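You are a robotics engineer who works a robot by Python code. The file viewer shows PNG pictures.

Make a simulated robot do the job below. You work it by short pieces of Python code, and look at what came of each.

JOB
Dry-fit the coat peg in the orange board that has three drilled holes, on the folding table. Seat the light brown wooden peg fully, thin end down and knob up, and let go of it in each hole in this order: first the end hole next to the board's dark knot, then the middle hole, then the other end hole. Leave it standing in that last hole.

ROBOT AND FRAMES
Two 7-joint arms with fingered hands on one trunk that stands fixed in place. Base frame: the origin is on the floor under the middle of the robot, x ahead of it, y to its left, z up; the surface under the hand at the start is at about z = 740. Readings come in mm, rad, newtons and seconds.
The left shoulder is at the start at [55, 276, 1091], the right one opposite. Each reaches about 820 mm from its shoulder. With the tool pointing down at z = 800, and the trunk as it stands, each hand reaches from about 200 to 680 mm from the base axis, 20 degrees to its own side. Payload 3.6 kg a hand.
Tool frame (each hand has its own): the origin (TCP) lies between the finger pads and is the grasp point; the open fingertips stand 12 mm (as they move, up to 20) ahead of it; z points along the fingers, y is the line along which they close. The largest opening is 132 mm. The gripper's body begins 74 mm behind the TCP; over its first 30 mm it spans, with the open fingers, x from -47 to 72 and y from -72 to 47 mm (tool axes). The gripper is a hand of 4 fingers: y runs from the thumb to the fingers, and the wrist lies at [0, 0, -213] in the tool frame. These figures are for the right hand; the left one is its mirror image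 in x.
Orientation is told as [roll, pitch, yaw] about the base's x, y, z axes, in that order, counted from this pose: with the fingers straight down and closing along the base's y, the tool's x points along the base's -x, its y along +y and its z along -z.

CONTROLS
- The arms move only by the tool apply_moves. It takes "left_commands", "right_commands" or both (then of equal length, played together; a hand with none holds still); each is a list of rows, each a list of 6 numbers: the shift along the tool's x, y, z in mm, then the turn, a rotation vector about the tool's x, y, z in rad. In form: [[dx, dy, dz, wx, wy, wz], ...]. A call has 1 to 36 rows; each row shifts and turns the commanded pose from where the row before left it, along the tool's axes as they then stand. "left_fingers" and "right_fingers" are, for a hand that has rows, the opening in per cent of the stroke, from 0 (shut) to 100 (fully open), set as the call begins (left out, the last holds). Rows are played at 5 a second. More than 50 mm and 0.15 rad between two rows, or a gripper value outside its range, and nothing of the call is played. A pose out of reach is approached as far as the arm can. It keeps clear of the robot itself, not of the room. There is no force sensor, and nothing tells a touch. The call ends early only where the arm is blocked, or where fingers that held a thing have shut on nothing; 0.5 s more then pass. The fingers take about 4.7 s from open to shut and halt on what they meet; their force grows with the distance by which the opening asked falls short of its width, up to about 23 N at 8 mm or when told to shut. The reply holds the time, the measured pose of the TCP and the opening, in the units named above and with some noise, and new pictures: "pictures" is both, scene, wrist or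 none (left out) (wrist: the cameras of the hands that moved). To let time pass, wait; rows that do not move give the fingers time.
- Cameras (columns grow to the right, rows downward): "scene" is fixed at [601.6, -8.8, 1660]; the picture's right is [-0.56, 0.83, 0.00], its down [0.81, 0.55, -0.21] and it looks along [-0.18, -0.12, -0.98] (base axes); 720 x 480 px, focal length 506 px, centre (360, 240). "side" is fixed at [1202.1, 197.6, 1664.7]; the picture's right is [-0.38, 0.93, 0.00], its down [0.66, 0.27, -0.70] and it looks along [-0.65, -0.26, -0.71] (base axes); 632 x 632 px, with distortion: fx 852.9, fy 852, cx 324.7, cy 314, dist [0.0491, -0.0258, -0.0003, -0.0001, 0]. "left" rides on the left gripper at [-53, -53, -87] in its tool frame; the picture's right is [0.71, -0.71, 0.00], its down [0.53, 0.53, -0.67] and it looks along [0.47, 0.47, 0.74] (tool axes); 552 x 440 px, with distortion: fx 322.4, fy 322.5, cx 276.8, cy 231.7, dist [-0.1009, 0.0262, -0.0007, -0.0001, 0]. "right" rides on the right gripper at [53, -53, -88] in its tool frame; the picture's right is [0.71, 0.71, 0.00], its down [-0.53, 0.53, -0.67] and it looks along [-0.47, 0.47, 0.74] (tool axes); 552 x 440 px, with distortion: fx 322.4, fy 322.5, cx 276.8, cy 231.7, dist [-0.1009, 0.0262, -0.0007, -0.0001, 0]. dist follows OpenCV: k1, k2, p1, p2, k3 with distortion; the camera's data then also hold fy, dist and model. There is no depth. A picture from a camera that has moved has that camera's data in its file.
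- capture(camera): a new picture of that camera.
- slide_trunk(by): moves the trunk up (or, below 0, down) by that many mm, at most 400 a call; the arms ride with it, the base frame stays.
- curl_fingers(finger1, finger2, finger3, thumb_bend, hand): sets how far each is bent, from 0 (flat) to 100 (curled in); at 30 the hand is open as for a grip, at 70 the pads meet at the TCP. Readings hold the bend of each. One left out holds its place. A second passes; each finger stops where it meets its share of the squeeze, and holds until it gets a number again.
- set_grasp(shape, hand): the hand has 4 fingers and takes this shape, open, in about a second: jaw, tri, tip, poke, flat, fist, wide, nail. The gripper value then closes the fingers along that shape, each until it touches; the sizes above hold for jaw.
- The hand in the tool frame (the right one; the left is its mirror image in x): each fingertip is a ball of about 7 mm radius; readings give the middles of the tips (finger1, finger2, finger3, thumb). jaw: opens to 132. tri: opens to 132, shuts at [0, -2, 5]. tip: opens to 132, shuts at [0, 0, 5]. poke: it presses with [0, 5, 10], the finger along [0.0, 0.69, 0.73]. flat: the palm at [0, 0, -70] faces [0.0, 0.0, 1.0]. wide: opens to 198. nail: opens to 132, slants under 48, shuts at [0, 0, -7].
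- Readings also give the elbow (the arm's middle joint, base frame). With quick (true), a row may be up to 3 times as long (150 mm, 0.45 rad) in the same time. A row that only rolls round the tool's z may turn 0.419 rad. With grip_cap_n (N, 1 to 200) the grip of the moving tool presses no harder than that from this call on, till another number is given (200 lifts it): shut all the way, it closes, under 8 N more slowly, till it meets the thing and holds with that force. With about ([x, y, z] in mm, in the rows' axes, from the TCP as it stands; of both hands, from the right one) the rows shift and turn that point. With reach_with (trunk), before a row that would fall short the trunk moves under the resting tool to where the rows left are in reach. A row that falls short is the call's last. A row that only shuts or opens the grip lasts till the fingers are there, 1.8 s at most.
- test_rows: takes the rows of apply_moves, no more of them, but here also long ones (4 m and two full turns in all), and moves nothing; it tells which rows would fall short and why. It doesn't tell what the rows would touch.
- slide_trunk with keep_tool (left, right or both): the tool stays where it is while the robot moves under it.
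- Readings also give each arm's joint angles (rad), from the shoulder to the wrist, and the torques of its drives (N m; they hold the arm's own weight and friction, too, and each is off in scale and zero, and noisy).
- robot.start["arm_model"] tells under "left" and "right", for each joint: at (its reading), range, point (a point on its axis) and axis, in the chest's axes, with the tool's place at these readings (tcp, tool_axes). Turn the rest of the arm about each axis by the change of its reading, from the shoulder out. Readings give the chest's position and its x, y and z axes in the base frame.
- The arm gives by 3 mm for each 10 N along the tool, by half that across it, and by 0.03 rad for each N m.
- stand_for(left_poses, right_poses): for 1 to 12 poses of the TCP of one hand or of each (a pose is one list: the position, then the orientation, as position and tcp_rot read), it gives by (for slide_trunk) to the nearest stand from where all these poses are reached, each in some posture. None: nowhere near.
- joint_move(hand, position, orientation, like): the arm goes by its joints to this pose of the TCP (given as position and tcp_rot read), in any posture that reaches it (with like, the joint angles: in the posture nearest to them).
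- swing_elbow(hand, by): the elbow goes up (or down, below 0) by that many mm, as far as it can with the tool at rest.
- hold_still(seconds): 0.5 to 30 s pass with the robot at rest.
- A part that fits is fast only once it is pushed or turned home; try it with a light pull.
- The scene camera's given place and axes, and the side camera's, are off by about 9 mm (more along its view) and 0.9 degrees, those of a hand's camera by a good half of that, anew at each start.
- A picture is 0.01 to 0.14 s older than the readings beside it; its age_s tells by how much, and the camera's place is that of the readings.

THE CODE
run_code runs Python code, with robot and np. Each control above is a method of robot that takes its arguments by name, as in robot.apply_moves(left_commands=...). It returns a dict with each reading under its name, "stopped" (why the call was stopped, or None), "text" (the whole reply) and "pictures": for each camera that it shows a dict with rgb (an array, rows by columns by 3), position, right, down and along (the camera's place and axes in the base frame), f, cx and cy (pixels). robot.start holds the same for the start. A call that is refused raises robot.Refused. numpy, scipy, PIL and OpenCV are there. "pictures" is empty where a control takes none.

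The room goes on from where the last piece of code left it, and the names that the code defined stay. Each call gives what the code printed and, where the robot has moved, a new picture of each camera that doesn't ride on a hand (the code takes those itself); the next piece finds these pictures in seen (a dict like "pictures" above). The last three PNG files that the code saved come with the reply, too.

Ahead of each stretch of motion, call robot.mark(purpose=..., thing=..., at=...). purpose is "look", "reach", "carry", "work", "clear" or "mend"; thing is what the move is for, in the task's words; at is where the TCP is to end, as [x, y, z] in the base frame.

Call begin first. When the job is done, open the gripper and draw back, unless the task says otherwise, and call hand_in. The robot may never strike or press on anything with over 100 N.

Request:
begin()

```text
The code runs in /workdir/runs/start0.
clock: 0.0
left_position: [408.9, 95.6, 1014.5]
left_tcp_rot: [0.0, 0.002, 0.0]
left_finger_gap: 131.7
left_shape: jaw
left_bend: [30.0, 30.0, 30.0, 30.0]
left_fingertips: [[-72.8, 0.2, 4.5], [0.4, 73.1, 5.0], [73.4, 0.1, 4.8], [-0.1, -72.6, 4.9]]
left_joint angles: [1.637, 0.712, -0.948, 1.796, -1.368, 1.88, -0.099]
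left_joint torques: [12.54, 3.71, 3.63, -1.62, -0.01, 0.02, 0.06]
left_elbow: [352.6, 362.6, 1137.8]
right_position: [463.6, -310.6, 979.9]
right_tcp_rot: [-0.001, 0.002, 0.0]
right_finger_gap: 131.9
right_shape: jaw
right_bend: [30.0, 30.0, 30.0, 30.0]
right_fingertips: [[71.9, 0.3, 5.2], [-0.8, 72.3, 5.4], [-72.0, 0.3, 4.7], [0.1, -72.6, 5.5]]
right_joint angles: [1.218, 1.101, -0.649, 1.766, 1.593, -1.99, -0.672]
right_joint torques: [17.62, 3.73, 5.18, 0.01, 0.04, 0.02, 0.05]
right_elbow: [272.2, -498.6, 1076.9]
trunk travel left (down, up): [-349.0, 327.0]
chest position: [14.9, 0.2, 1070.7]
chest axes: [[0.9979, -0.0002, -0.0644], [0.0002, 1.0, 0.0], [0.0644, 0.0, 0.9979]]
at 0 s; pictures: scene, side
```

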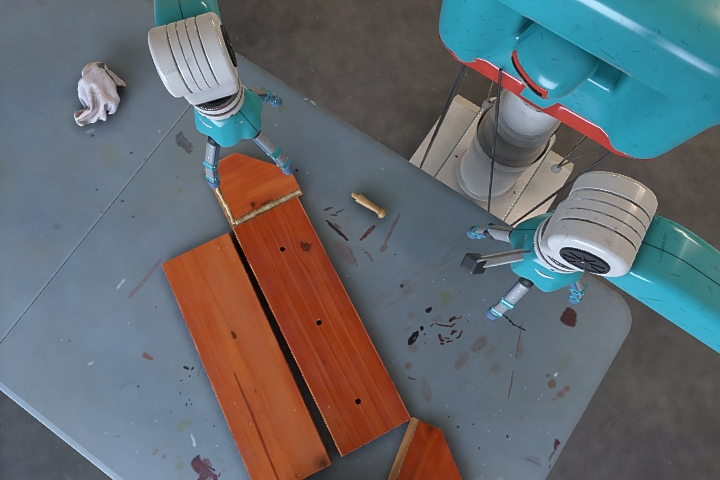

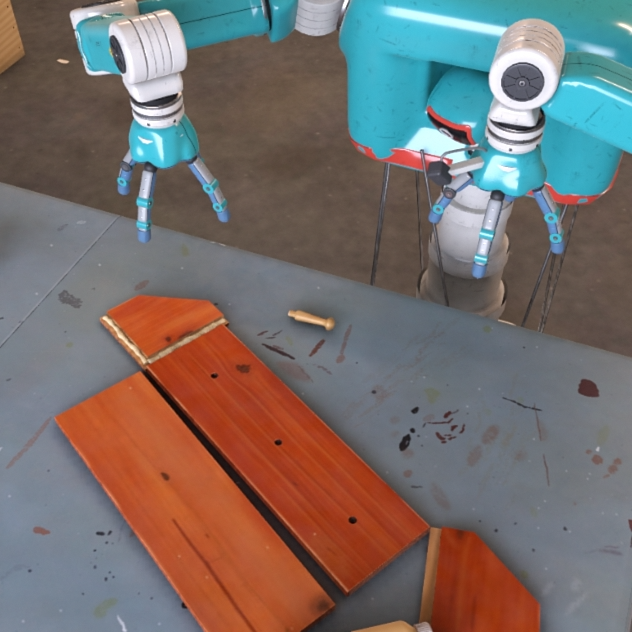

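```python
import cv2, json
from PIL import Image
print(robot.start.keys())
print(robot.start['text'])
P0=robot.start['pictures']
for k,v in P0.items():
    print(k,{a:b for a,b in v.items() if a!='rgb'})
def crop(p,x0,y0,x1,y1,s,name):
    im=Image.fromarray(p['rgb'] if isinstance(p,dict) else p).crop((x0,y0,x1,y1)).resize(((x1-x0)*s,(y1-y0)*s),Image.BICUBIC); im.save(name)
crop(P0['scene'],335,175,405,235,12,'a.png')
crop(P0['side'],275,290,345,350,12,'b.png')
print(robot.start['arm_model'])
l=robot.capture(camera='left'); r=robot.capture(camera='right')
print(l.keys(), l['text'])
Image.fromarray(np.hstack([l['pictures']['left']['rgb'],r['pictures']['right']['rgb']])).save('c.png')
```

```text
dict_keys(['stopped', 'text', 'clock', 'left_position', 'left_tcp_rot', 'left_finger_gap', 'left_shape', 'left_bend', 'left_fingertips', 'left_joint angles', 'left_joint torques', 'left_elbow', 'right_position', 'right_tcp_rot', 'right_finger_gap', 'right_shape', 'right_bend', 'right_fingertips', 'right_joint angles', 'right_joint torques', 'right_elbow', 'trunk travel left (down, up)', 'chest position', 'chest axes', 'pictures', 'arm_model'])
clock: 0.0
left_position: [408.9, 95.6, 1014.5]
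left_tcp_rot: [0.0, 0.002, 0.0]
left_finger_gap: 131.7
left_shape: jaw
left_bend: [30.0, 30.0, 30.0, 30.0]
left_fingertips: [[-72.8, 0.2, 4.5], [0.4, 73.1, 5.0], [73.4, 0.1, 4.8], [-0.1, -72.6, 4.9]]
left_joint angles: [1.637, 0.712, -0.948, 1.796, -1.368, 1.88, -0.099]
left_joint torques: [12.54, 3.71, 3.63, -1.62, -0.01, 0.02, 0.06]
left_elbow: [352.6, 362.6, 1137.8]
right_position: [463.6, -310.6, 979.9]
right_tcp_rot: [-0.001, 0.002, 0.0]
right_finger_gap: 131.9
right_shape: jaw
right_bend: [30.0, 30.0, 30.0, 30.0]
right_fingertips: [[71.9, 0.3, 5.2], [-0.8, 72.3, 5.4], [-72.0, 0.3, 4.7], [0.1, -72.6, 5.5]]
right_joint angles: [1.218, 1.101, -0.649, 1.766, 1.593, -1.99, -0.672]
right_joint torques: [17.62, 3.73, 5.18, 0.01, 0.04, 0.02, 0.05]
right_elbow: [272.2, -498.6, 1076.9]
trunk travel left (down, up): [-349.0, 327.0]
chest position: [14.9, 0.2, 1070.7]
chest axes: [[0.9979, -0.0002, -0.0644], [0.0002, 1.0, 0.0], [0.0644, 0.0, 0.9979]]
scene {'position': array([ 601.6,   -8.8, 1660. ]), 'right': array([-0.5597,  0.8287,  0.    ]), 'down': array([ 0.8094,  0.5466, -0.2149]), 'along': array([-0.1781, -0.1203, -0.9766]), 'f': 506.2, 'cx': 360.0, 'cy': 240.0, 'age_s': 0.036}
right {'position': array([ 411.6, -364. , 1066.3]), 'right': array([-7.071e-01,  7.071e-01, -2.000e-04]), 'down': array([0.5264, 0.5267, 0.6675]), 'along': array([ 0.4721,  0.4719, -0.7446]), 'f': 322.4, 'cx': 276.8, 'cy': 231.7, 'fy': 322.5, 'dist': array([-1.009e-01,  2.620e-02, -7.000e-04, -1.000e-04,  0.000e+00]), 'model': 'radial', 'age_s': 0.017}
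left {'position': array([ 461.4,   41.4, 1104.1]), 'right': array([-7.077e-01, -7.065e-01,  5.000e-04]), 'down': array([-0.5249,  0.5262,  0.6691]), 'along': array([-0.4729,  0.4733, -0.7433]), 'f': 322.4, 'cx': 276.8, 'cy': 231.7, 'fy': 322.5, 'dist': array([-1.009e-01,  2.620e-02, -7.000e-04, -1.000e-04,  0.000e+00]), 'model': 'radial', 'age_s': 0.021}
side {'position': array([1202.1,  197.6, 1664.7]), 'right': array([-0.3755,  0.9268,  0.    ]), 'down': array([ 0.6591,  0.2671, -0.7031]), 'along': array([-0.6516, -0.264 , -0.7111]), 'f': 852.9, 'cx': 324.7, 'cy': 314.0, 'fy': 852.0, 'dist': array([ 0.0491, -0.0258, -0.0003, -0.0001,  0.    ]), 'model': 'radial', 'age_s': 0.031}
{'left': {'at': [1.63747, 0.71227, -0.94771, 1.79594, -1.36904, 1.87885, -0.09879], 'range': [[-1.15192, 2.96706], [-0.40143, 2.56563], [-2.56563, 2.56563], [0.03491, 2.51327], [-2.86234, 2.86234], [-2.00713, 2.00713], [-3.00197, 3.00197]], 'point': [[18.8, 214.6, 1.4], [38.9, 276.3, 21.9], [124.4, 310.4, 38.6], [332.4, 364.2, 87.8], [367.0, 281.3, 123.6], [381.5, 95.6, 184.1], [385.1, 95.6, 129.2]], 'axis': [[0.0003, -0.9553, -0.2955], [-0.0676, -0.2948, 0.9532], [-0.914, -0.3647, -0.1777], [0.2883, -0.276, -0.9169], [-0.0741, 0.9483, -0.3087], [0.9931, 0.0985, 0.064], [-0.0644, 0.0001, 0.9979]], 'slides': [False, False, False, False, False, False, False], 'tcp': [395.3, 95.6, -28.4], 'tool_axes': [[-0.9979, 0.0002, -0.0644], [0.0002, 1.0, -0.0001], [0.0644, -0.0001, -0.9979]]}, 'right': {'at': [1.21911, 1.10165, -0.64944, 1.76715, 1.59401, -1.98985, -0.67248], 'range': [[-1.15192, 2.96706], [-0.40143, 2.56563], [-2.56563, 2.56563], [0.03491, 2.51327], [-2.86234, 2.86234], [-2.00713, 2.00713], [-3.00197, 3.00197]], 'point': [[18.8, -214.6, 1.5], [37.7, -278.7, 14.1], [98.8, -349.6, 12.6], [261.3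, -498.1, 22.1], [333.8, -450.5, 65.0], [439.8, -310.5, 151.6], [443.3, -310.5, 96.7]], 'axis': [[-0.0003, -0.9553, 0.2955], [-0.3436, -0.2775, -0.8972], [0.653, -0.7572, -0.0159], [-0.3298, -0.3032, 0.8941], [0.5413, 0.7151, 0.4422], [0.7809, -0.6226, 0.0509], [0.0645, -0.0007, -0.9979]], 'slides': [False, False, False, False, False, False, False], 'tcp': [453.5, -310.6, -60.9], 'tool_axes': [[-0.9979, -0.0005, -0.0645], [-0.0004, 1.0, -0.0007], [0.0645, -0.0007, -0.9979]]}}
dict_keys(['stopped', 'text', 'taken', 'pictures']) taken
at 0 s; pictures: a.png, b.png, c.png
```

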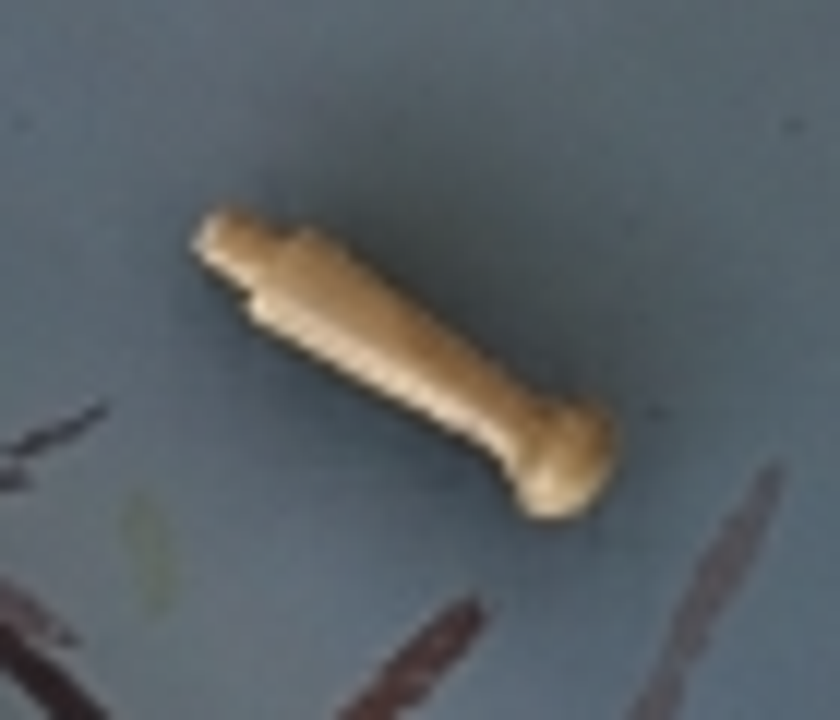

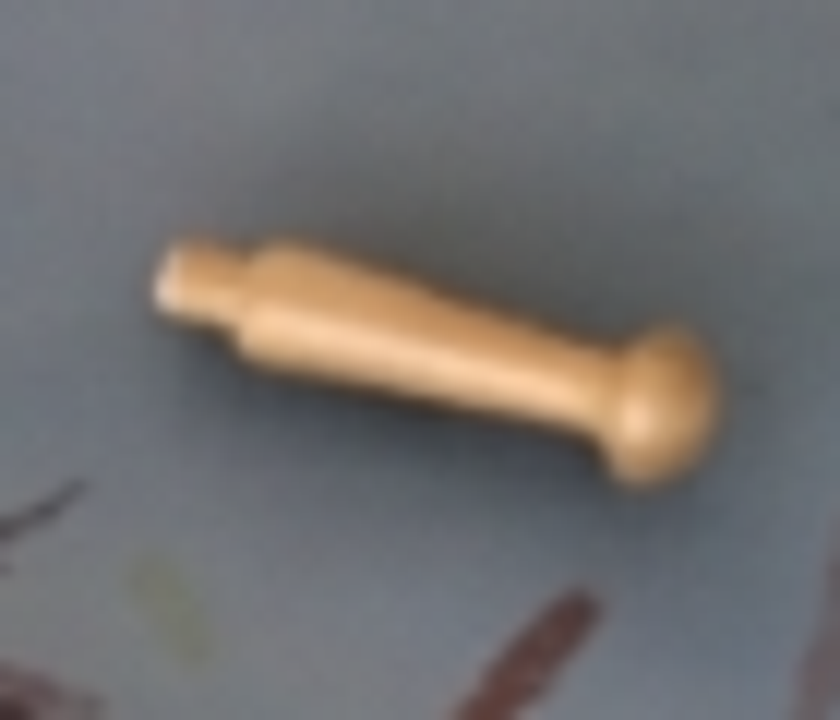

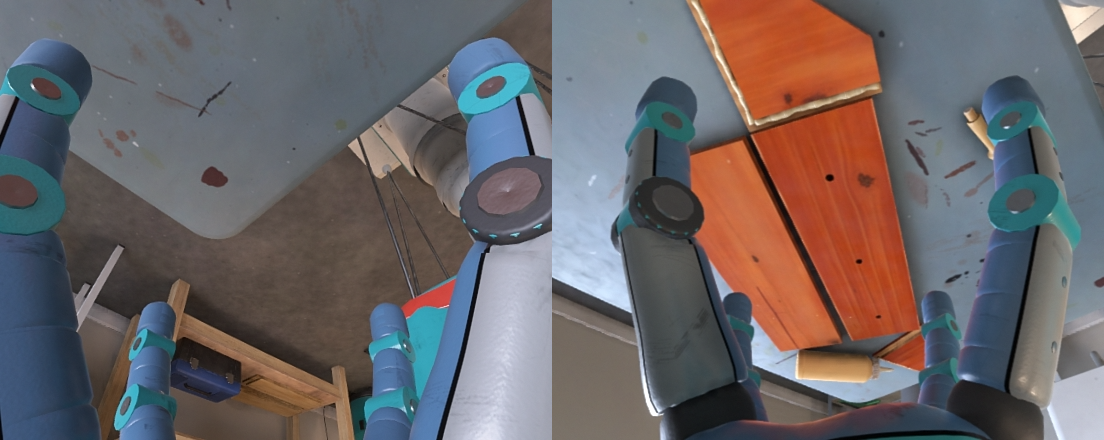

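```python
from scipy.spatial.transform import Rotation as Rot
from scipy.optimize import least_squares
np.set_printoptions(precision=3,suppress=True,linewidth=150)
def Kd(p):
    K=np.array([[p['f'],0,p['cx']],[0,p.get('fy',p['f']),p['cy']],[0,0,1.]])
    return K,np.array(p.get('dist',np.zeros(5)),float)
def Rc(p):
    R=np.stack([p['right'],p['down'],p['along']],1)
    u,s,vt=np.linalg.svd(R); return u@vt
def ray(p,uv):
    K,d=Kd(p)
    n=cv2.undistortPointsIter(np.array([[uv]],float),K,d,None,None,(3,100,1e-10))[0,0]
    v=Rc(p)@np.array([n[0],n[1],1]); return np.array(p['position'],float),v/np.linalg.norm(v)
def proj(p,X):
    X=np.atleast_2d(np.array(X,float)); K,d=Kd(p)
    Xc=(X-p['position'])@Rc(p)
    uv,_=cv2.projectPoints(Xc,np.zeros(3),np.zeros(3),K,d)
    return uv[:,0,:].squeeze()
def onz(p,uv,z):
    o,v=ray(p,uv); return o+v*(z-o[2])/v[2]
def tri(obs):
    A=np.zeros((3,3));b=np.zeros(3);rs=[ray(p,uv) for p,uv in obs]
    for o,v in rs:
        M=np.eye(3)-np.outer(v,v);A+=M;b+=M@o
    X=np.linalg.solve(A,b)
    return X,[round(float(np.linalg.norm(np.cross(X-o,v))),2) for o,v in rs]
def avgcap(cam,n=6):
    ps=[robot.capture(camera=cam)['pictures'][cam] for i in range(n)]
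    p=dict(ps[-1]); p['rgb']=np.mean([q['rgb'].astype(float) for q in ps],0).round().astype(np.uint8)
    for k in ['position','right','down','along']: p[k]=np.mean([q[k] for q in ps],0)
    return p
S0=avgcap('scene');D0=avgcap('side');R0=avgcap('right');L0=avgcap('left')
def dark(p,u,v,r=7):
    g=p['rgb'][v-r:v+r+1,u-r:u+r+1,0].astype(float)
    bg=np.median(g); w=np.clip((bg-g)/(bg-g.min())-0.2,0,None)
    yy,xx=np.mgrid[v-r:v+r+1,u-r:u+r+1]
    return np.array([(w*xx).sum()/w.sum(),(w*yy).sum()/w.sum()])
hs=[dark(S0,*x) for x in [(282,249),(319,322),(358,401)]]
hd=[dark(D0,*x) for x in [(214,376),(278,442),(352,520)]]
hr=[dark(R0,*x) for x in [(829-552,177),(858-552,261),(878-552,317)]]
print(hs,hd,hr)
for i in range(3):
    print(tri([(S0,hs[i]),(D0,hd[i])]),tri([(S0,hs[i]),(D0,hd[i]),(R0,hr[i])]),tri([(D0,hd[i]),(R0,hr[i])]))
f=lambda x,y,x0,y0,s=12:(x0+x/s-.5,y0+y/s-.5)
print('tip',tri([(S0,f(205,228,335,175)),(D0,f(165,275,275,290))]))
print('knob',tri([(S0,f(563,458,335,175)),(D0,f(660,405,275,290))]))
Image.fromarray(R0['rgb']).resize((1104,880),Image.BICUBIC).save('a.png')
crop(S0,150,130,470,480,3,'b.png');crop(D0,40,270,560,632,2,'c.png')
```

```text
[array([282.035, 248.706]), array([318.612, 322.172]), array([357.584, 400.951])] [array([213.843, 375.464]), array([277.762, 442.138]), array([352.139, 519.961])] [array([277.321, 177.269]), array([306.674, 260.999]), array([326.075, 316.383])]
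(array([ 530.723, -237.058,  745.292]), [5.88, 5.88]) (array([ 540.102, -230.321,  765.536]), [10.4, 6.72, 4.96]) (array([ 546.141, -231.387,  766.645]), [1.89, 1.89])
(array([ 603.   , -104.59 ,  747.735]), [6.59, 6.59]) (array([ 608.955, -102.69 ,  761.073]), [9.93, 5.78, 4.85]) (array([ 613.827, -105.151,  762.81 ]), [1.1, 1.1])
(array([675.357,  27.745, 750.064]), [7.03, 7.03]) (array([679.231,  27.345, 758.531]), [9.59, 5.64, 4.5]) (array([682.968,  23.691, 760.252]), [0.88, 0.88])
tip (array([ 369.651, -192.595,  738.724]), [6.69, 6.69])
knob (array([ 370.577, -124.221,  742.776]), [6.76, 6.76])
at 0 s; pictures: a.png, b.png, c.png
```

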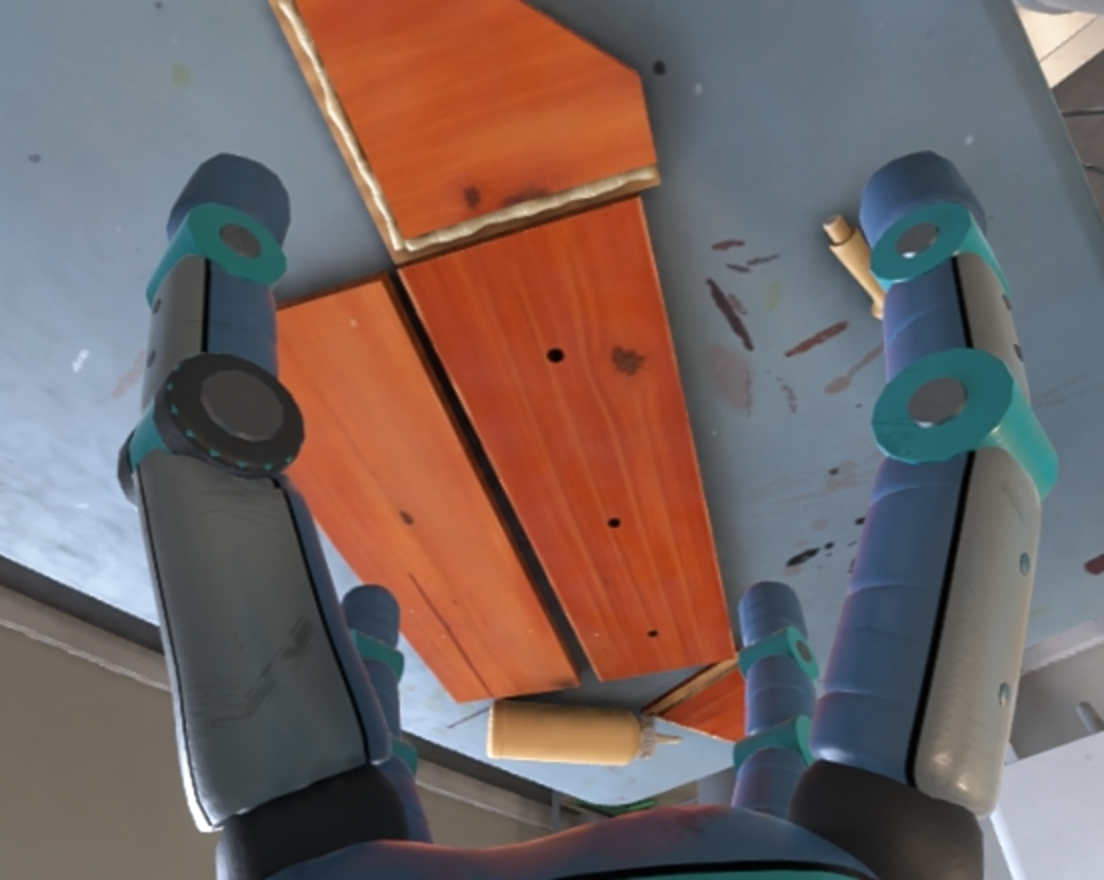

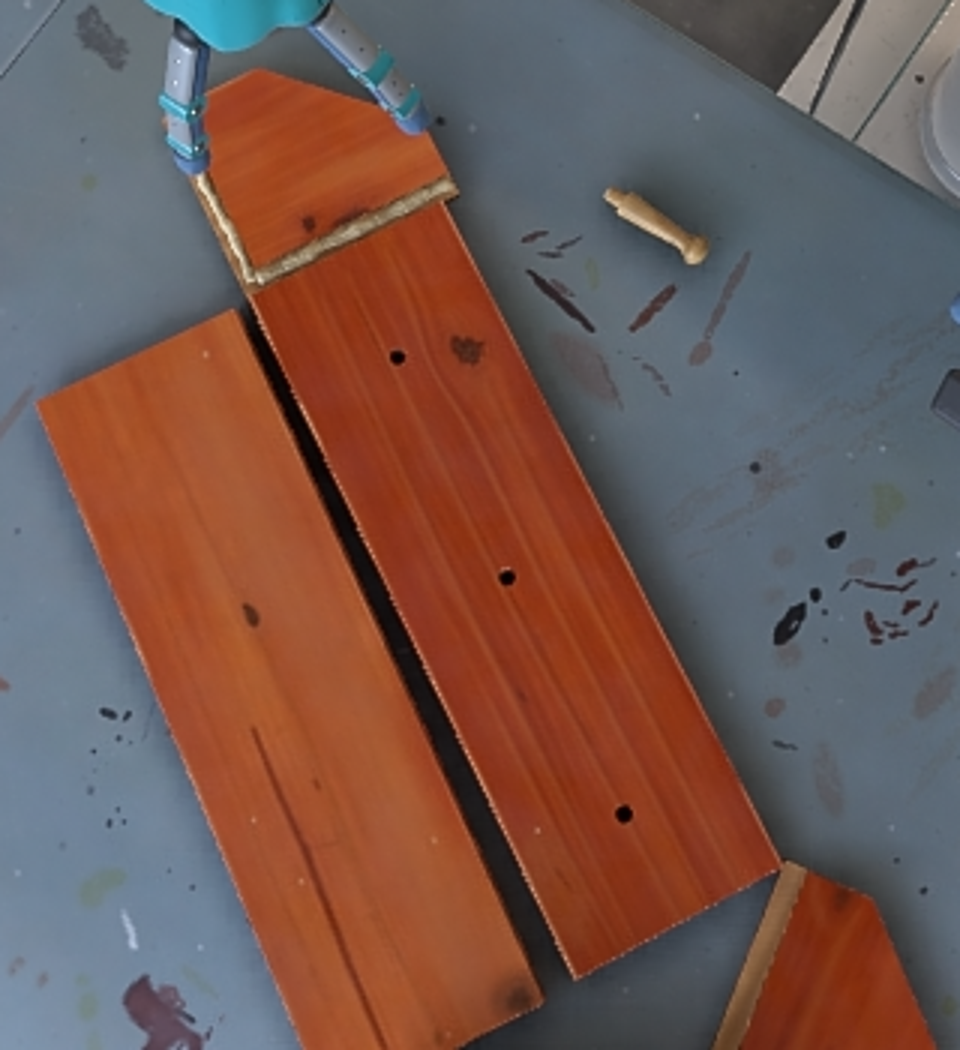

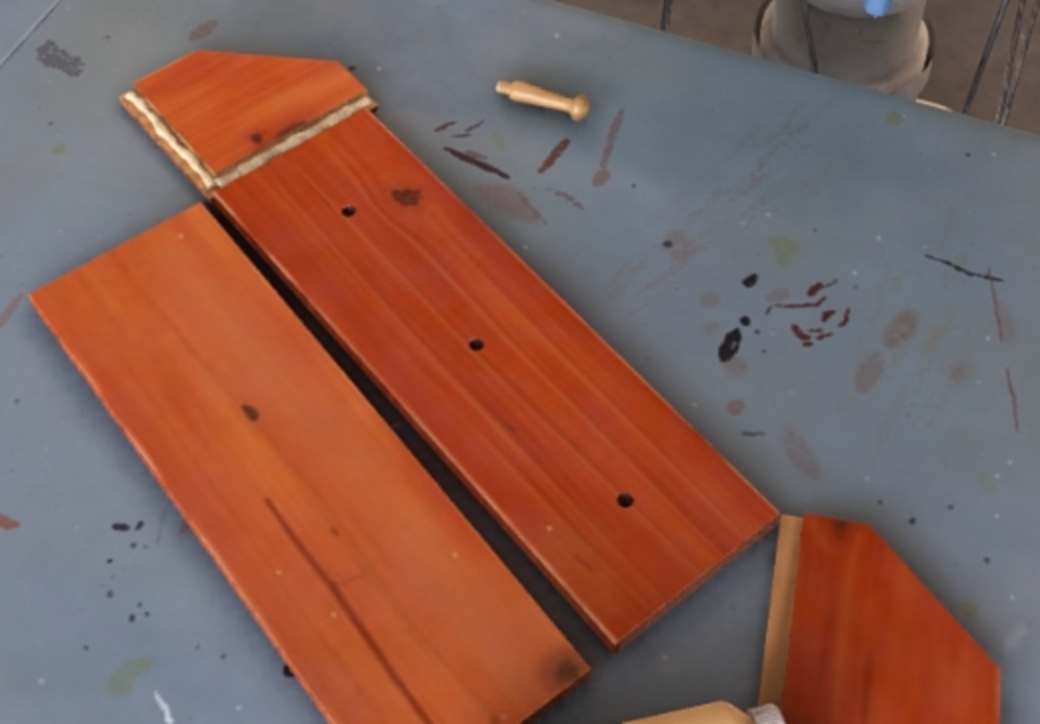

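```python
crop(D0,90,60,250,260,5,'a.png');crop(D0,410,90,590,290,5,'b.png')
R00=np.diag([-1.,1,-1])
def rpy2R(r): return Rot.from_euler('xyz',r).as_matrix()@R00
def R2rpy(R): return Rot.from_matrix(R@R00.T).as_euler('xyz')
def ortho(p,z,x0=200,x1=900,y0=-500,y1=350,res=1.0):
    xs=np.arange(x0,x1,res);ys=np.arange(y0,y1,res)
    X,Y=np.meshgrid(xs,ys,indexing='ij')
    Pw=np.stack([X,Y,np.full_like(X,z)],-1).reshape(-1,3)
    uv,ok=projf(p,Pw,True)
    uv[~ok]=-10
    m=uv.reshape(len(xs),len(ys),2).astype(np.float32)
    return cv2.remap(p['rgb'],m[...,0],m[...,1],cv2.INTER_CUBIC)
def projf(p,X,flag=False):
    Xc=(np.atleast_2d(X)-p['position'])@Rc(p)
    K,d=Kd(p); x=Xc[:,0]/Xc[:,2];y=Xc[:,1]/Xc[:,2];r2=x*x+y*y
    k=1+d[0]*r2+d[1]*r2*r2
    xd=x*k+2*d[2]*x*y+d[3]*(r2+2*x*x);yd=y*k+d[2]*(r2+2*y*y)+2*d[3]*x*y
    uv=np.stack([K[0,0]*xd+K[0,2],K[1,1]*yd+K[1,2]],1)
    return (uv,(Xc[:,2]>1)&(r2<2.5)) if flag else uv
o=[ortho(p,740) for p in (S0,D0,R0,L0)]
Image.fromarray(np.vstack([np.hstack(o[:2]),np.hstack(o[2:])])).save('c.png')
for H in [(541,-231),(612,-103),(681,26)]:
    print(robot.stand_for(right_poses=[[*H,810,0,0,0]])['text'], '|', robot.stand_for(left_poses=[[*H,810,0,0,0]])['text'])
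```

```text
by: -100.0 | by: None
by: -100.0 | by: None
by: None | by: None
at 0 s; pictures: scene, side, a.png, b.png, c.png
```

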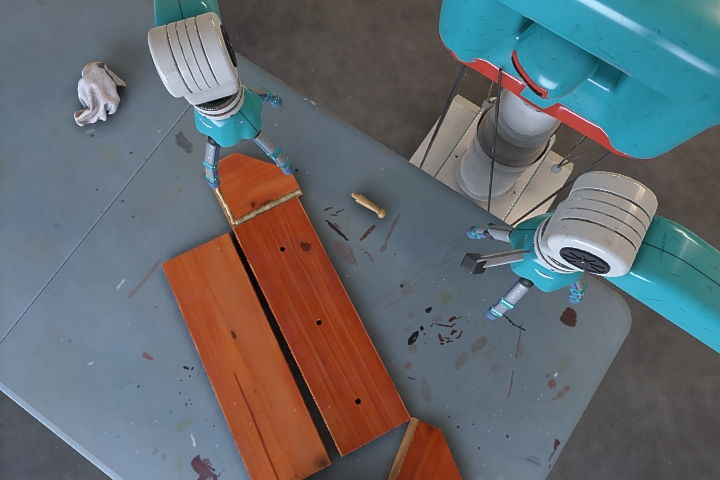

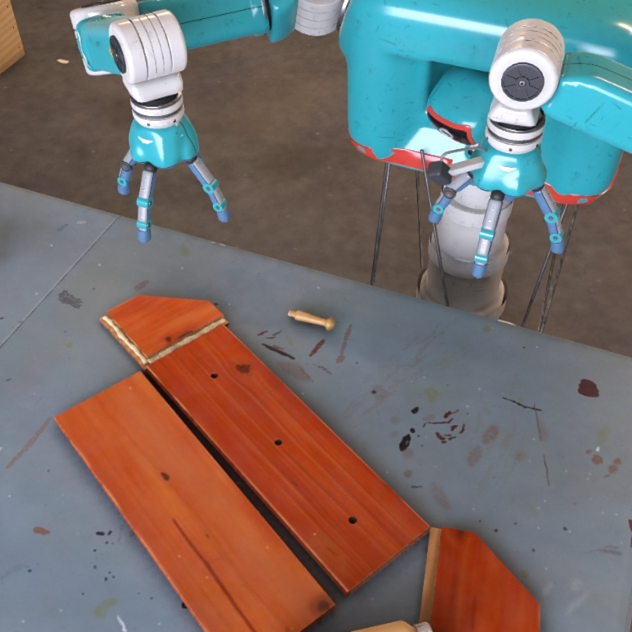

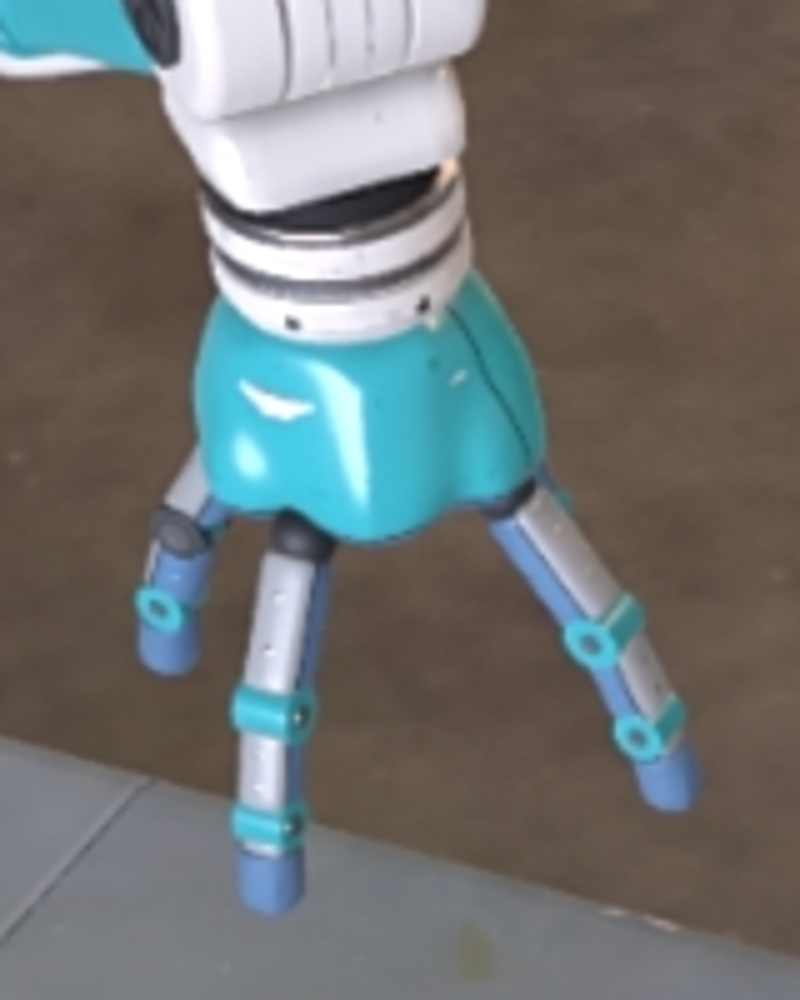

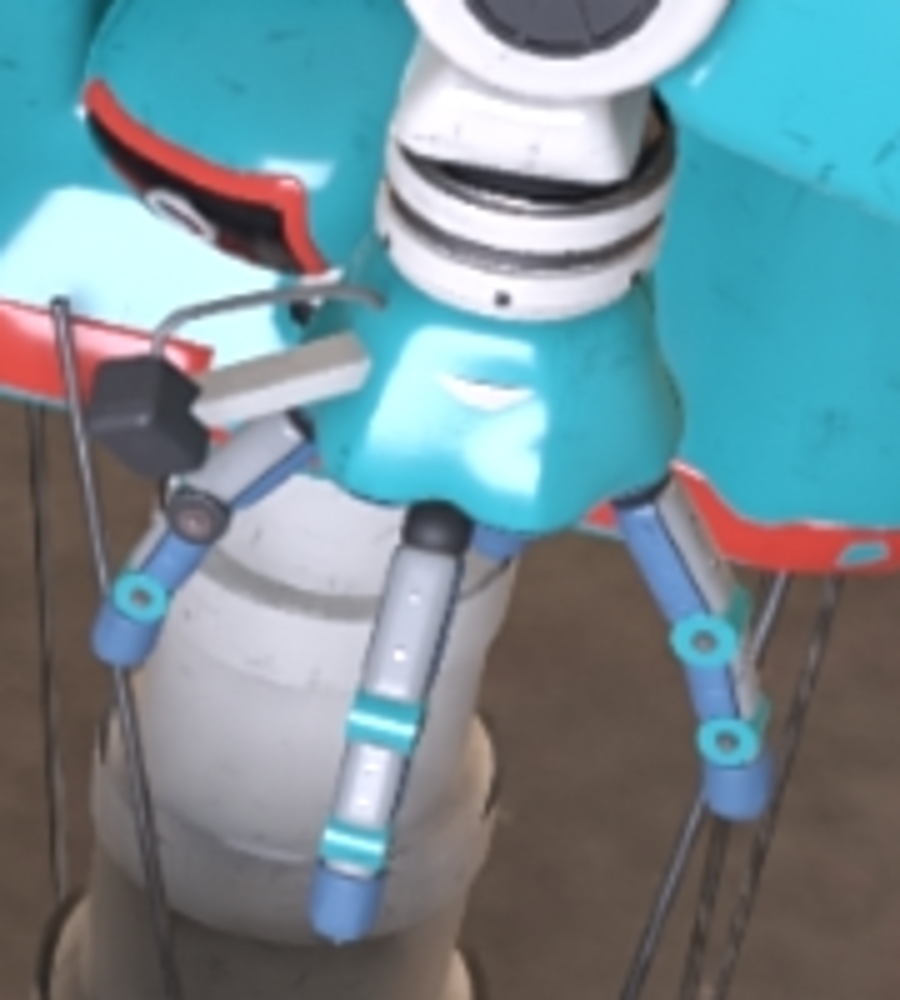

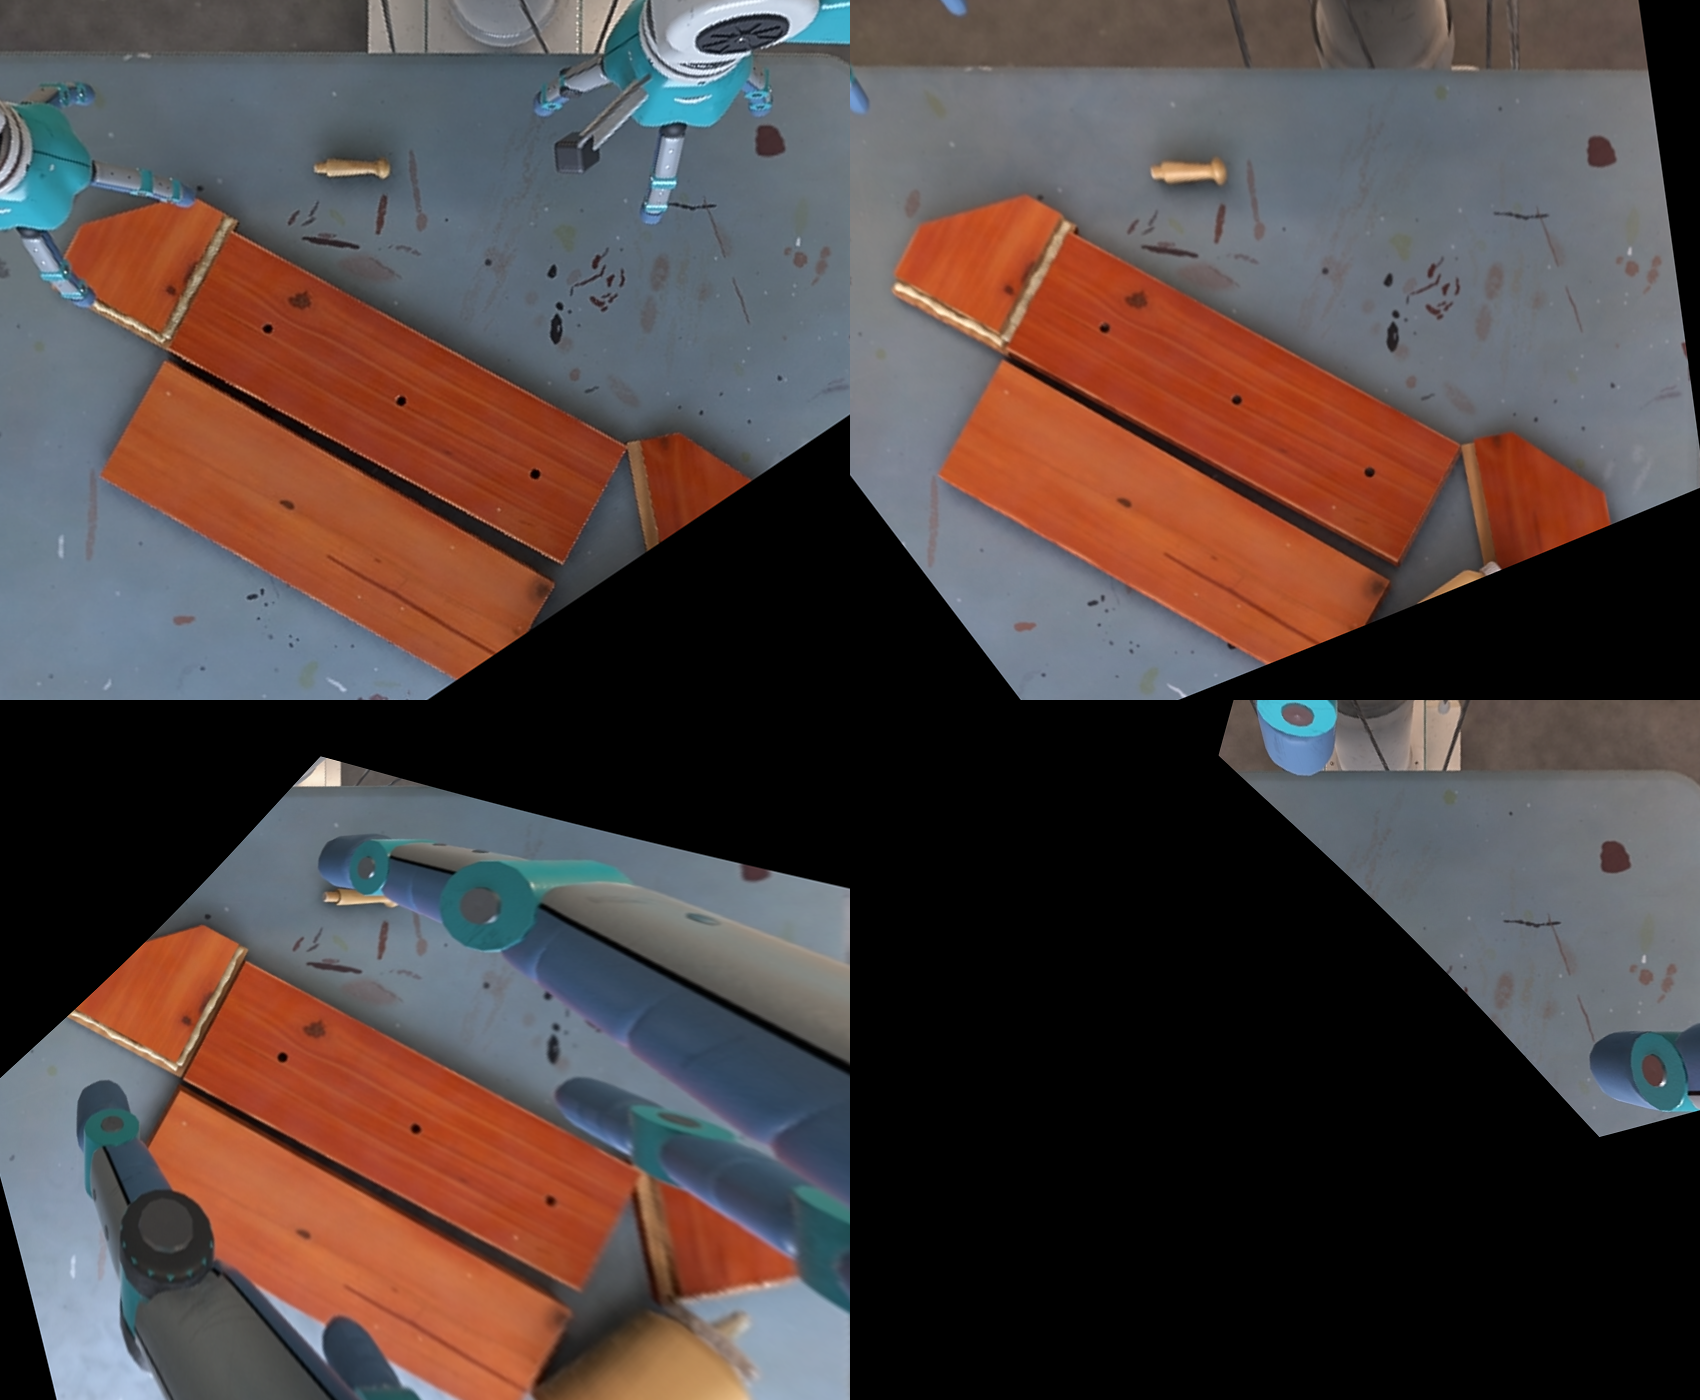

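```python
def corr(p,c):
    q=dict(p);R=Rc(p);q['position']=np.array(p['position'])+R@c[:3]
    R=R@Rot.from_rotvec(c[3:6]).as_matrix();q['right'],q['down'],q['along']=R.T;return q
views={'S0':(S0,'scene'),'D0':(D0,'side'),'R0':(R0,'right'),'L0':(L0,'left')}
def o2px(v,c,r): return projf(views[v][0],[200+r,-500+c,740])[0]
man=[{'S0':(769,140),'D0':(751,151),'L0':(764,157)},{'S0':(557,329),'D0':(542,336),'R0':(553,348)},{'S0':(331,242),'D0':(320,250),'R0':(334,267)},
{'S0':(200,188),'D0':(190,194),'R0':(207,216)},{'S0':(39,346),'D0':(27,348),'R0':(52,371)},{'S0':(488,262),'D0':(475,271),'R0':(486,285)},
{'S0':(797,243),'D0':(779,250),'L0':(794,260)},{'S0':(183,620),'D0':(174,626)},{'S0':(706,206),'D0':(690,215),'L0':(702,223)}]
pts=[{'pl':0,'obs':{v:o2px(v,*cr) for v,cr in m.items()}} for m in man]
holes=[{'pl':1,'obs':{'S0':hs[i],'D0':hd[i],'R0':hr[i]}} for i in range(3)]
st=robot.start
def tipw(st,h,i): return np.array(st[h+'_position'])+rpy2R(st[h+'_tcp_rot'])@np.array(st[h+'_fingertips'][i])
known=[('D0',tipw(st,'right',3),f(168,647,90,60,5)),('D0',tipw(st,'right',2),f(271,884,90,60,5)),('D0',tipw(st,'right',1),f(669,782,90,60,5)),
('D0',tipw(st,'left',3),f(123,638,410,90,5)),('D0',tipw(st,'left',0),f(344,910,410,90,5)),('D0',tipw(st,'left',1),f(737,790,410,90,5))]
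cams=['scene','side','right','left']
C={c:np.zeros(6) for c in cams}; Z=[740.,758.]; VC={}
def BA(pts,known,sig=0.4):
    global C,Z,VC
    hv=[v for v in views if views[v][1] in('right','left')]
    x0=[np.concatenate([C[c] for c in cams]),Z,np.zeros(6*len(hv))]
    for p in pts:
        v,uv=list(p['obs'].items())[0]; x0.append(onz(corr(views[v][0],C[views[v][1]]),uv,Z[p['pl']])[:2])
    x0=np.concatenate(x0);n0=26+6*len(hv)
    idx={v:[i for i,p in enumerate(pts) if v in p['obs']] for v in views}
    ob={v:np.array([pts[i]['obs'][v] for i in idx[v]]) for v in views}
    pl=np.array([p['pl'] for p in pts])
    def res(x,rep=False):
        cc={c:x[6*i:6*i+6] for i,c in enumerate(cams)}
        X=np.c_[x[n0:].reshape(-1,2),x[24:26][pl]];r=[];V={}
        for v,(p,c) in views.items():
            q=corr(p,cc[c])
            if v in hv:
                j=26+6*hv.index(v);q=corr(q,x[j:j+6]);r.append(x[j:j+6]/np.array([.3]*3+[.0012]*3))
            V[v]=q
            if len(idx[v]):
                e=(projf(q,X[idx[v]])-ob[v]).ravel()/sig
                if rep: print(v,len(idx[v]),'rms px',np.sqrt(np.mean(e**2))*sig)
                r.append(np.sign(e)*np.sqrt(2*(np.sqrt(1+e*e)-1)))
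        for v,Xk,uv in known:
            e=projf(V[v],Xk)[0]-uv;r.append(e/(0.8 if v[0] in 'SD' else 3))
            if rep: print(v,e,end='; ')
        for c in cams:
            s=1 if c in('scene','side') else .55
            r.append(cc[c]/(s*np.array([6,6,10,.01,.01,.01])))
        r.append([(x[24]-740)/5])
        return np.concatenate(r)
    s=least_squares(res,x0,x_scale='jac');x=s.x;res(x,True)
    sd=np.sqrt(np.diag(np.linalg.inv(s.jac.T@s.jac)))
    C={c:x[6*i:6*i+6] for i,c in enumerate(cams)};Z=list(x[24:26]);VC={v:x[26+6*j:32+6*j] for j,v in enumerate(hv)}
    for p,xy in zip(pts,x[n0:].reshape(-1,2)): p['X']=np.r_[xy,Z[p['pl']]]
    print()
    for i,c in enumerate(cams): print(c,C[c],sd[6*i:6*i+6])
    print('Z',Z,sd[24:26])
def cv_(v): return corr(corr(views[v][0],C[views[v][1]]),VC.get(v,np.zeros(6)))
BA(pts+holes,known,0.8)
print([h['X'] for h in holes])
o=[ortho(cv_(v),Z[0]) for v in views]
Image.fromarray(np.vstack([np.hstack(o[:2]),np.hstack(o[2:])])).save('c.png')
```

```text
S0 12 rms px 0.1689384730335065
D0 12 rms px 0.663961738498459
R0 8 rms px 0.20391993731059524
L0 3 rms px 0.2922761996639016
D0 [ 0.35  -0.067]; D0 [ 0.167 -0.981]; D0 [-1.088  0.002]; D0 [0.873 0.876]; D0 [-0.004 -0.125]; D0 [-0.614  0.26 ]; 
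scene [-4.505  4.588 14.281 -0.011 -0.01  -0.   ] [4.217 4.73  2.321 0.005 0.004 0.003]
side [ 2.096 -0.268 -0.184 -0.007  0.001 -0.001] [3.947 4.018 2.121 0.004 0.004 0.002]
right [ -0.341  -1.208 -11.108   0.002  -0.004   0.008] [1.849 2.664 1.698 0.004 0.004 0.004]
left [-0.253 -3.946  1.066  0.004  0.     0.002] [2.408 2.204 4.016 0.005 0.005 0.005]
Z [np.float64(744.2377467856496), np.float64(756.1717007772334)] [2.394 2.499]
[array([ 547.639, -229.636,  756.172]), array([ 617.617, -100.945,  756.172]), array([687.949,  28.684, 756.172])]
at 0 s; pictures: c.png
```

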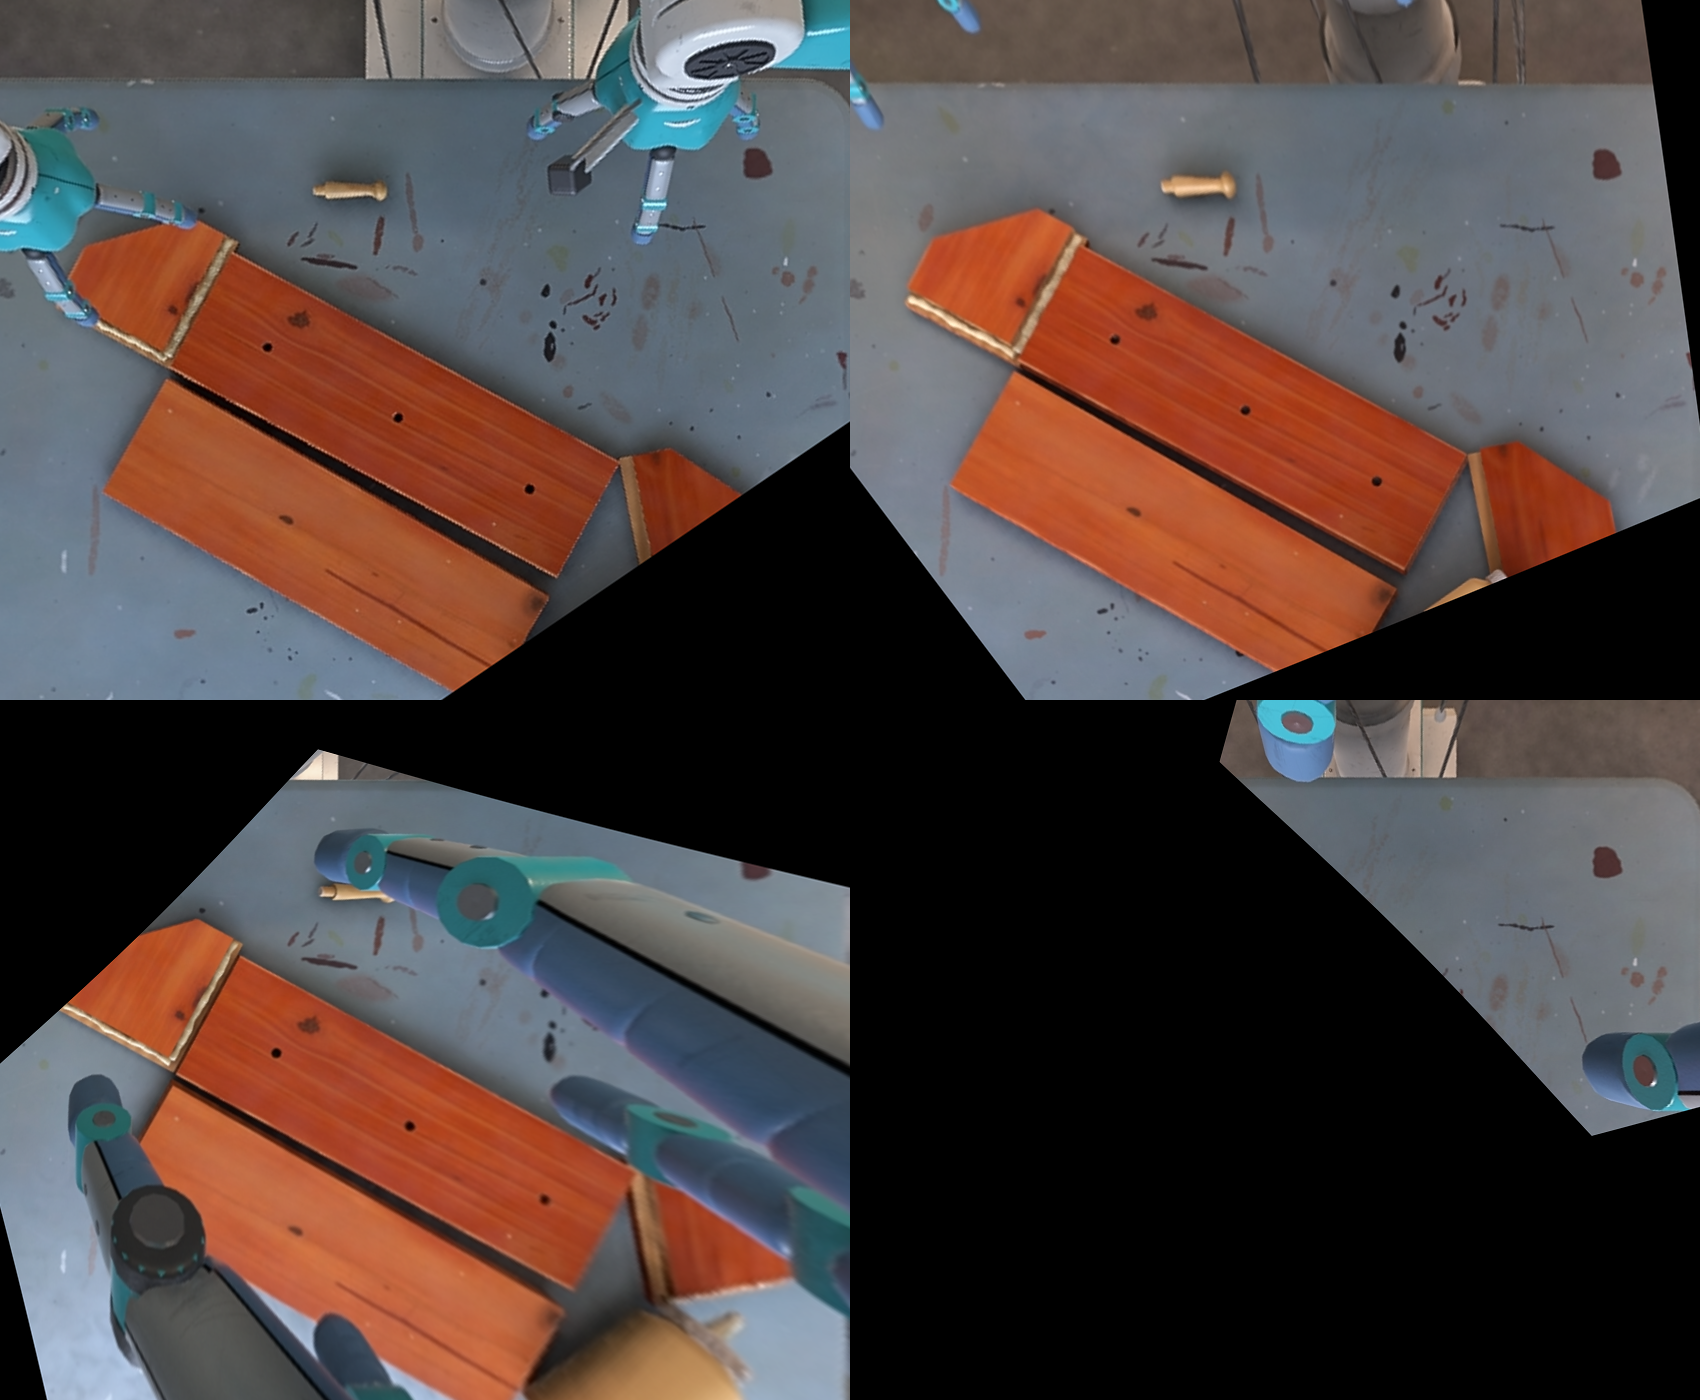

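```python
from scipy import ndimage as ndi
def patch(p,X,h,res=0.5,blur=0):
    a=np.arange(-h,h+1e-6,res);A,B=np.meshgrid(a,a,indexing='ij')
    Pw=np.stack([X[0]+A,X[1]+B,np.full_like(A,X[2])],-1).reshape(-1,3)
    uv,ok=projf(p,Pw,True);H,W=p['rgb'].shape[:2]
    if not(ok.all() and uv.min()>1 and uv[:,0].max()<W-2 and uv[:,1].max()<H-2): return None
    m=uv.reshape(len(a),len(a),2).astype(np.float32)
    g=cv2.remap(p['rgb'].astype(np.float32),m[...,0],m[...,1],cv2.INTER_CUBIC)
    return cv2.GaussianBlur(g,(0,0),blur/res) if blur else g
def match(pa,pb,X,h=9,s=4,thr=.85):
    a=patch(pa,X,h,blur=.7);b=patch(pb,X,h+s,blur=.9)
    if a is None or b is None: return None
    r=cv2.matchTemplate(b,a,cv2.TM_CCOEFF_NORMED);i,j=np.unravel_index(r.argmax(),r.shape)
    if r.max()<thr or min(i,j)==0 or max(i,j)==r.shape[0]-1: return None
    q=lambda a,b,c:.5*(a-c)/(a-2*b+c)
    d=(np.array([i+q(*r[i-1:i+2,j]),j+q(*r[i,j-1:j+2])]))*.5-s
    return projf(pb,np.r_[X[:2]+d,X[2]])[0]
oD=ortho(cv_('D0'),Z[0]).astype(np.float32)
wood=(oD[...,0]-oD[...,2]>45)|(oD.sum(-1)<10); wood=ndi.binary_opening(wood,iterations=4)
wood[:95]=True
bad=ndi.binary_dilation(wood,iterations=24)
g=cv2.GaussianBlur(oD,(0,0),2)-cv2.GaussianBlur(oD,(0,0),5);g=np.linalg.norm(g,axis=-1)
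mx=(g==ndi.maximum_filter(g,13))&(g>5)&~bad
cand=[np.array([200+i,-500+j,Z[0]]) for i,j in zip(*np.nonzero(mx))]+[pts[3]['X']]
print(len(cand))
tp=[]
for X in cand:
    ob={'D0':projf(cv_('D0'),X)[0]}
    for v in ['S0','R0','L0']:
        m=match(cv_('D0'),cv_(v),X)
        if m is not None: ob[v]=m
    if len(ob)>1: tp.append({'pl':0,'obs':ob})
print(len(tp))
known+= [('R0',tipw(st,'right',3),(118.5,102)),('R0',tipw(st,'right',0),(457,102)),('R0',tipw(st,'right',2),(185,306)),('R0',tipw(st,'right',1),(384.5,305))]
BA(tp+holes,known,0.25)
print([h['X'] for h in holes])
print('tip',tri([(cv_('S0'),f(205,228,335,175)),(cv_('D0'),f(165,275,275,290)),(cv_('R0'),(416,110))]))
print('knob',tri([(cv_('S0'),f(563,458,335,175)),(cv_('D0'),f(660,405,275,290))]))
crop(R0,395,90,465,170,10,'a.png')
```

```text
134
125
S0 125 rms px 0.10641232315945037
D0 128 rms px 0.07758321759912606
R0 30 rms px 0.15801573123409368
L0 31 rms px 0.07483091006438866
D0 [ 0.602 -0.309]; D0 [ 0.476 -1.171]; D0 [-0.839 -0.211]; D0 [1.028 0.715]; D0 [ 0.145 -0.246]; D0 [-0.548  0.119]; R0 [ 0.57  -0.834]; R0 [-4.109  0.34 ]; R0 [-0.295 -1.282]; R0 [-2.16  -2.378]; 
scene [-0.752  1.579 16.397 -0.013 -0.014  0.001] [1.023 1.512 1.19  0.002 0.001 0.002]
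side [ 1.305 -1.538 -0.983 -0.009  0.002 -0.001] [1.889 0.815 1.737 0.001 0.002 0.001]
right [ -2.462  -3.445 -10.607   0.005   0.      0.008] [0.655 0.641 0.651 0.002 0.002 0.002]
left [ 0.646 -4.921 10.025  0.01  -0.004 -0.002] [1.154 1.213 0.921 0.003 0.003 0.002]
Z [np.float64(740.7296741466553), np.float64(753.1534189787645)] [0.707 0.754]
[array([ 546.634, -230.954,  753.153]), array([ 616.535, -101.895,  753.153]), array([686.922,  28.156, 753.153])]
tip (array([ 390.666, -186.022,  749.074]), [0.51, 0.78, 1.24])
knob (array([ 391.016, -120.072,  751.007]), [0.39, 0.39])
at 0 s; pictures: a.png
```

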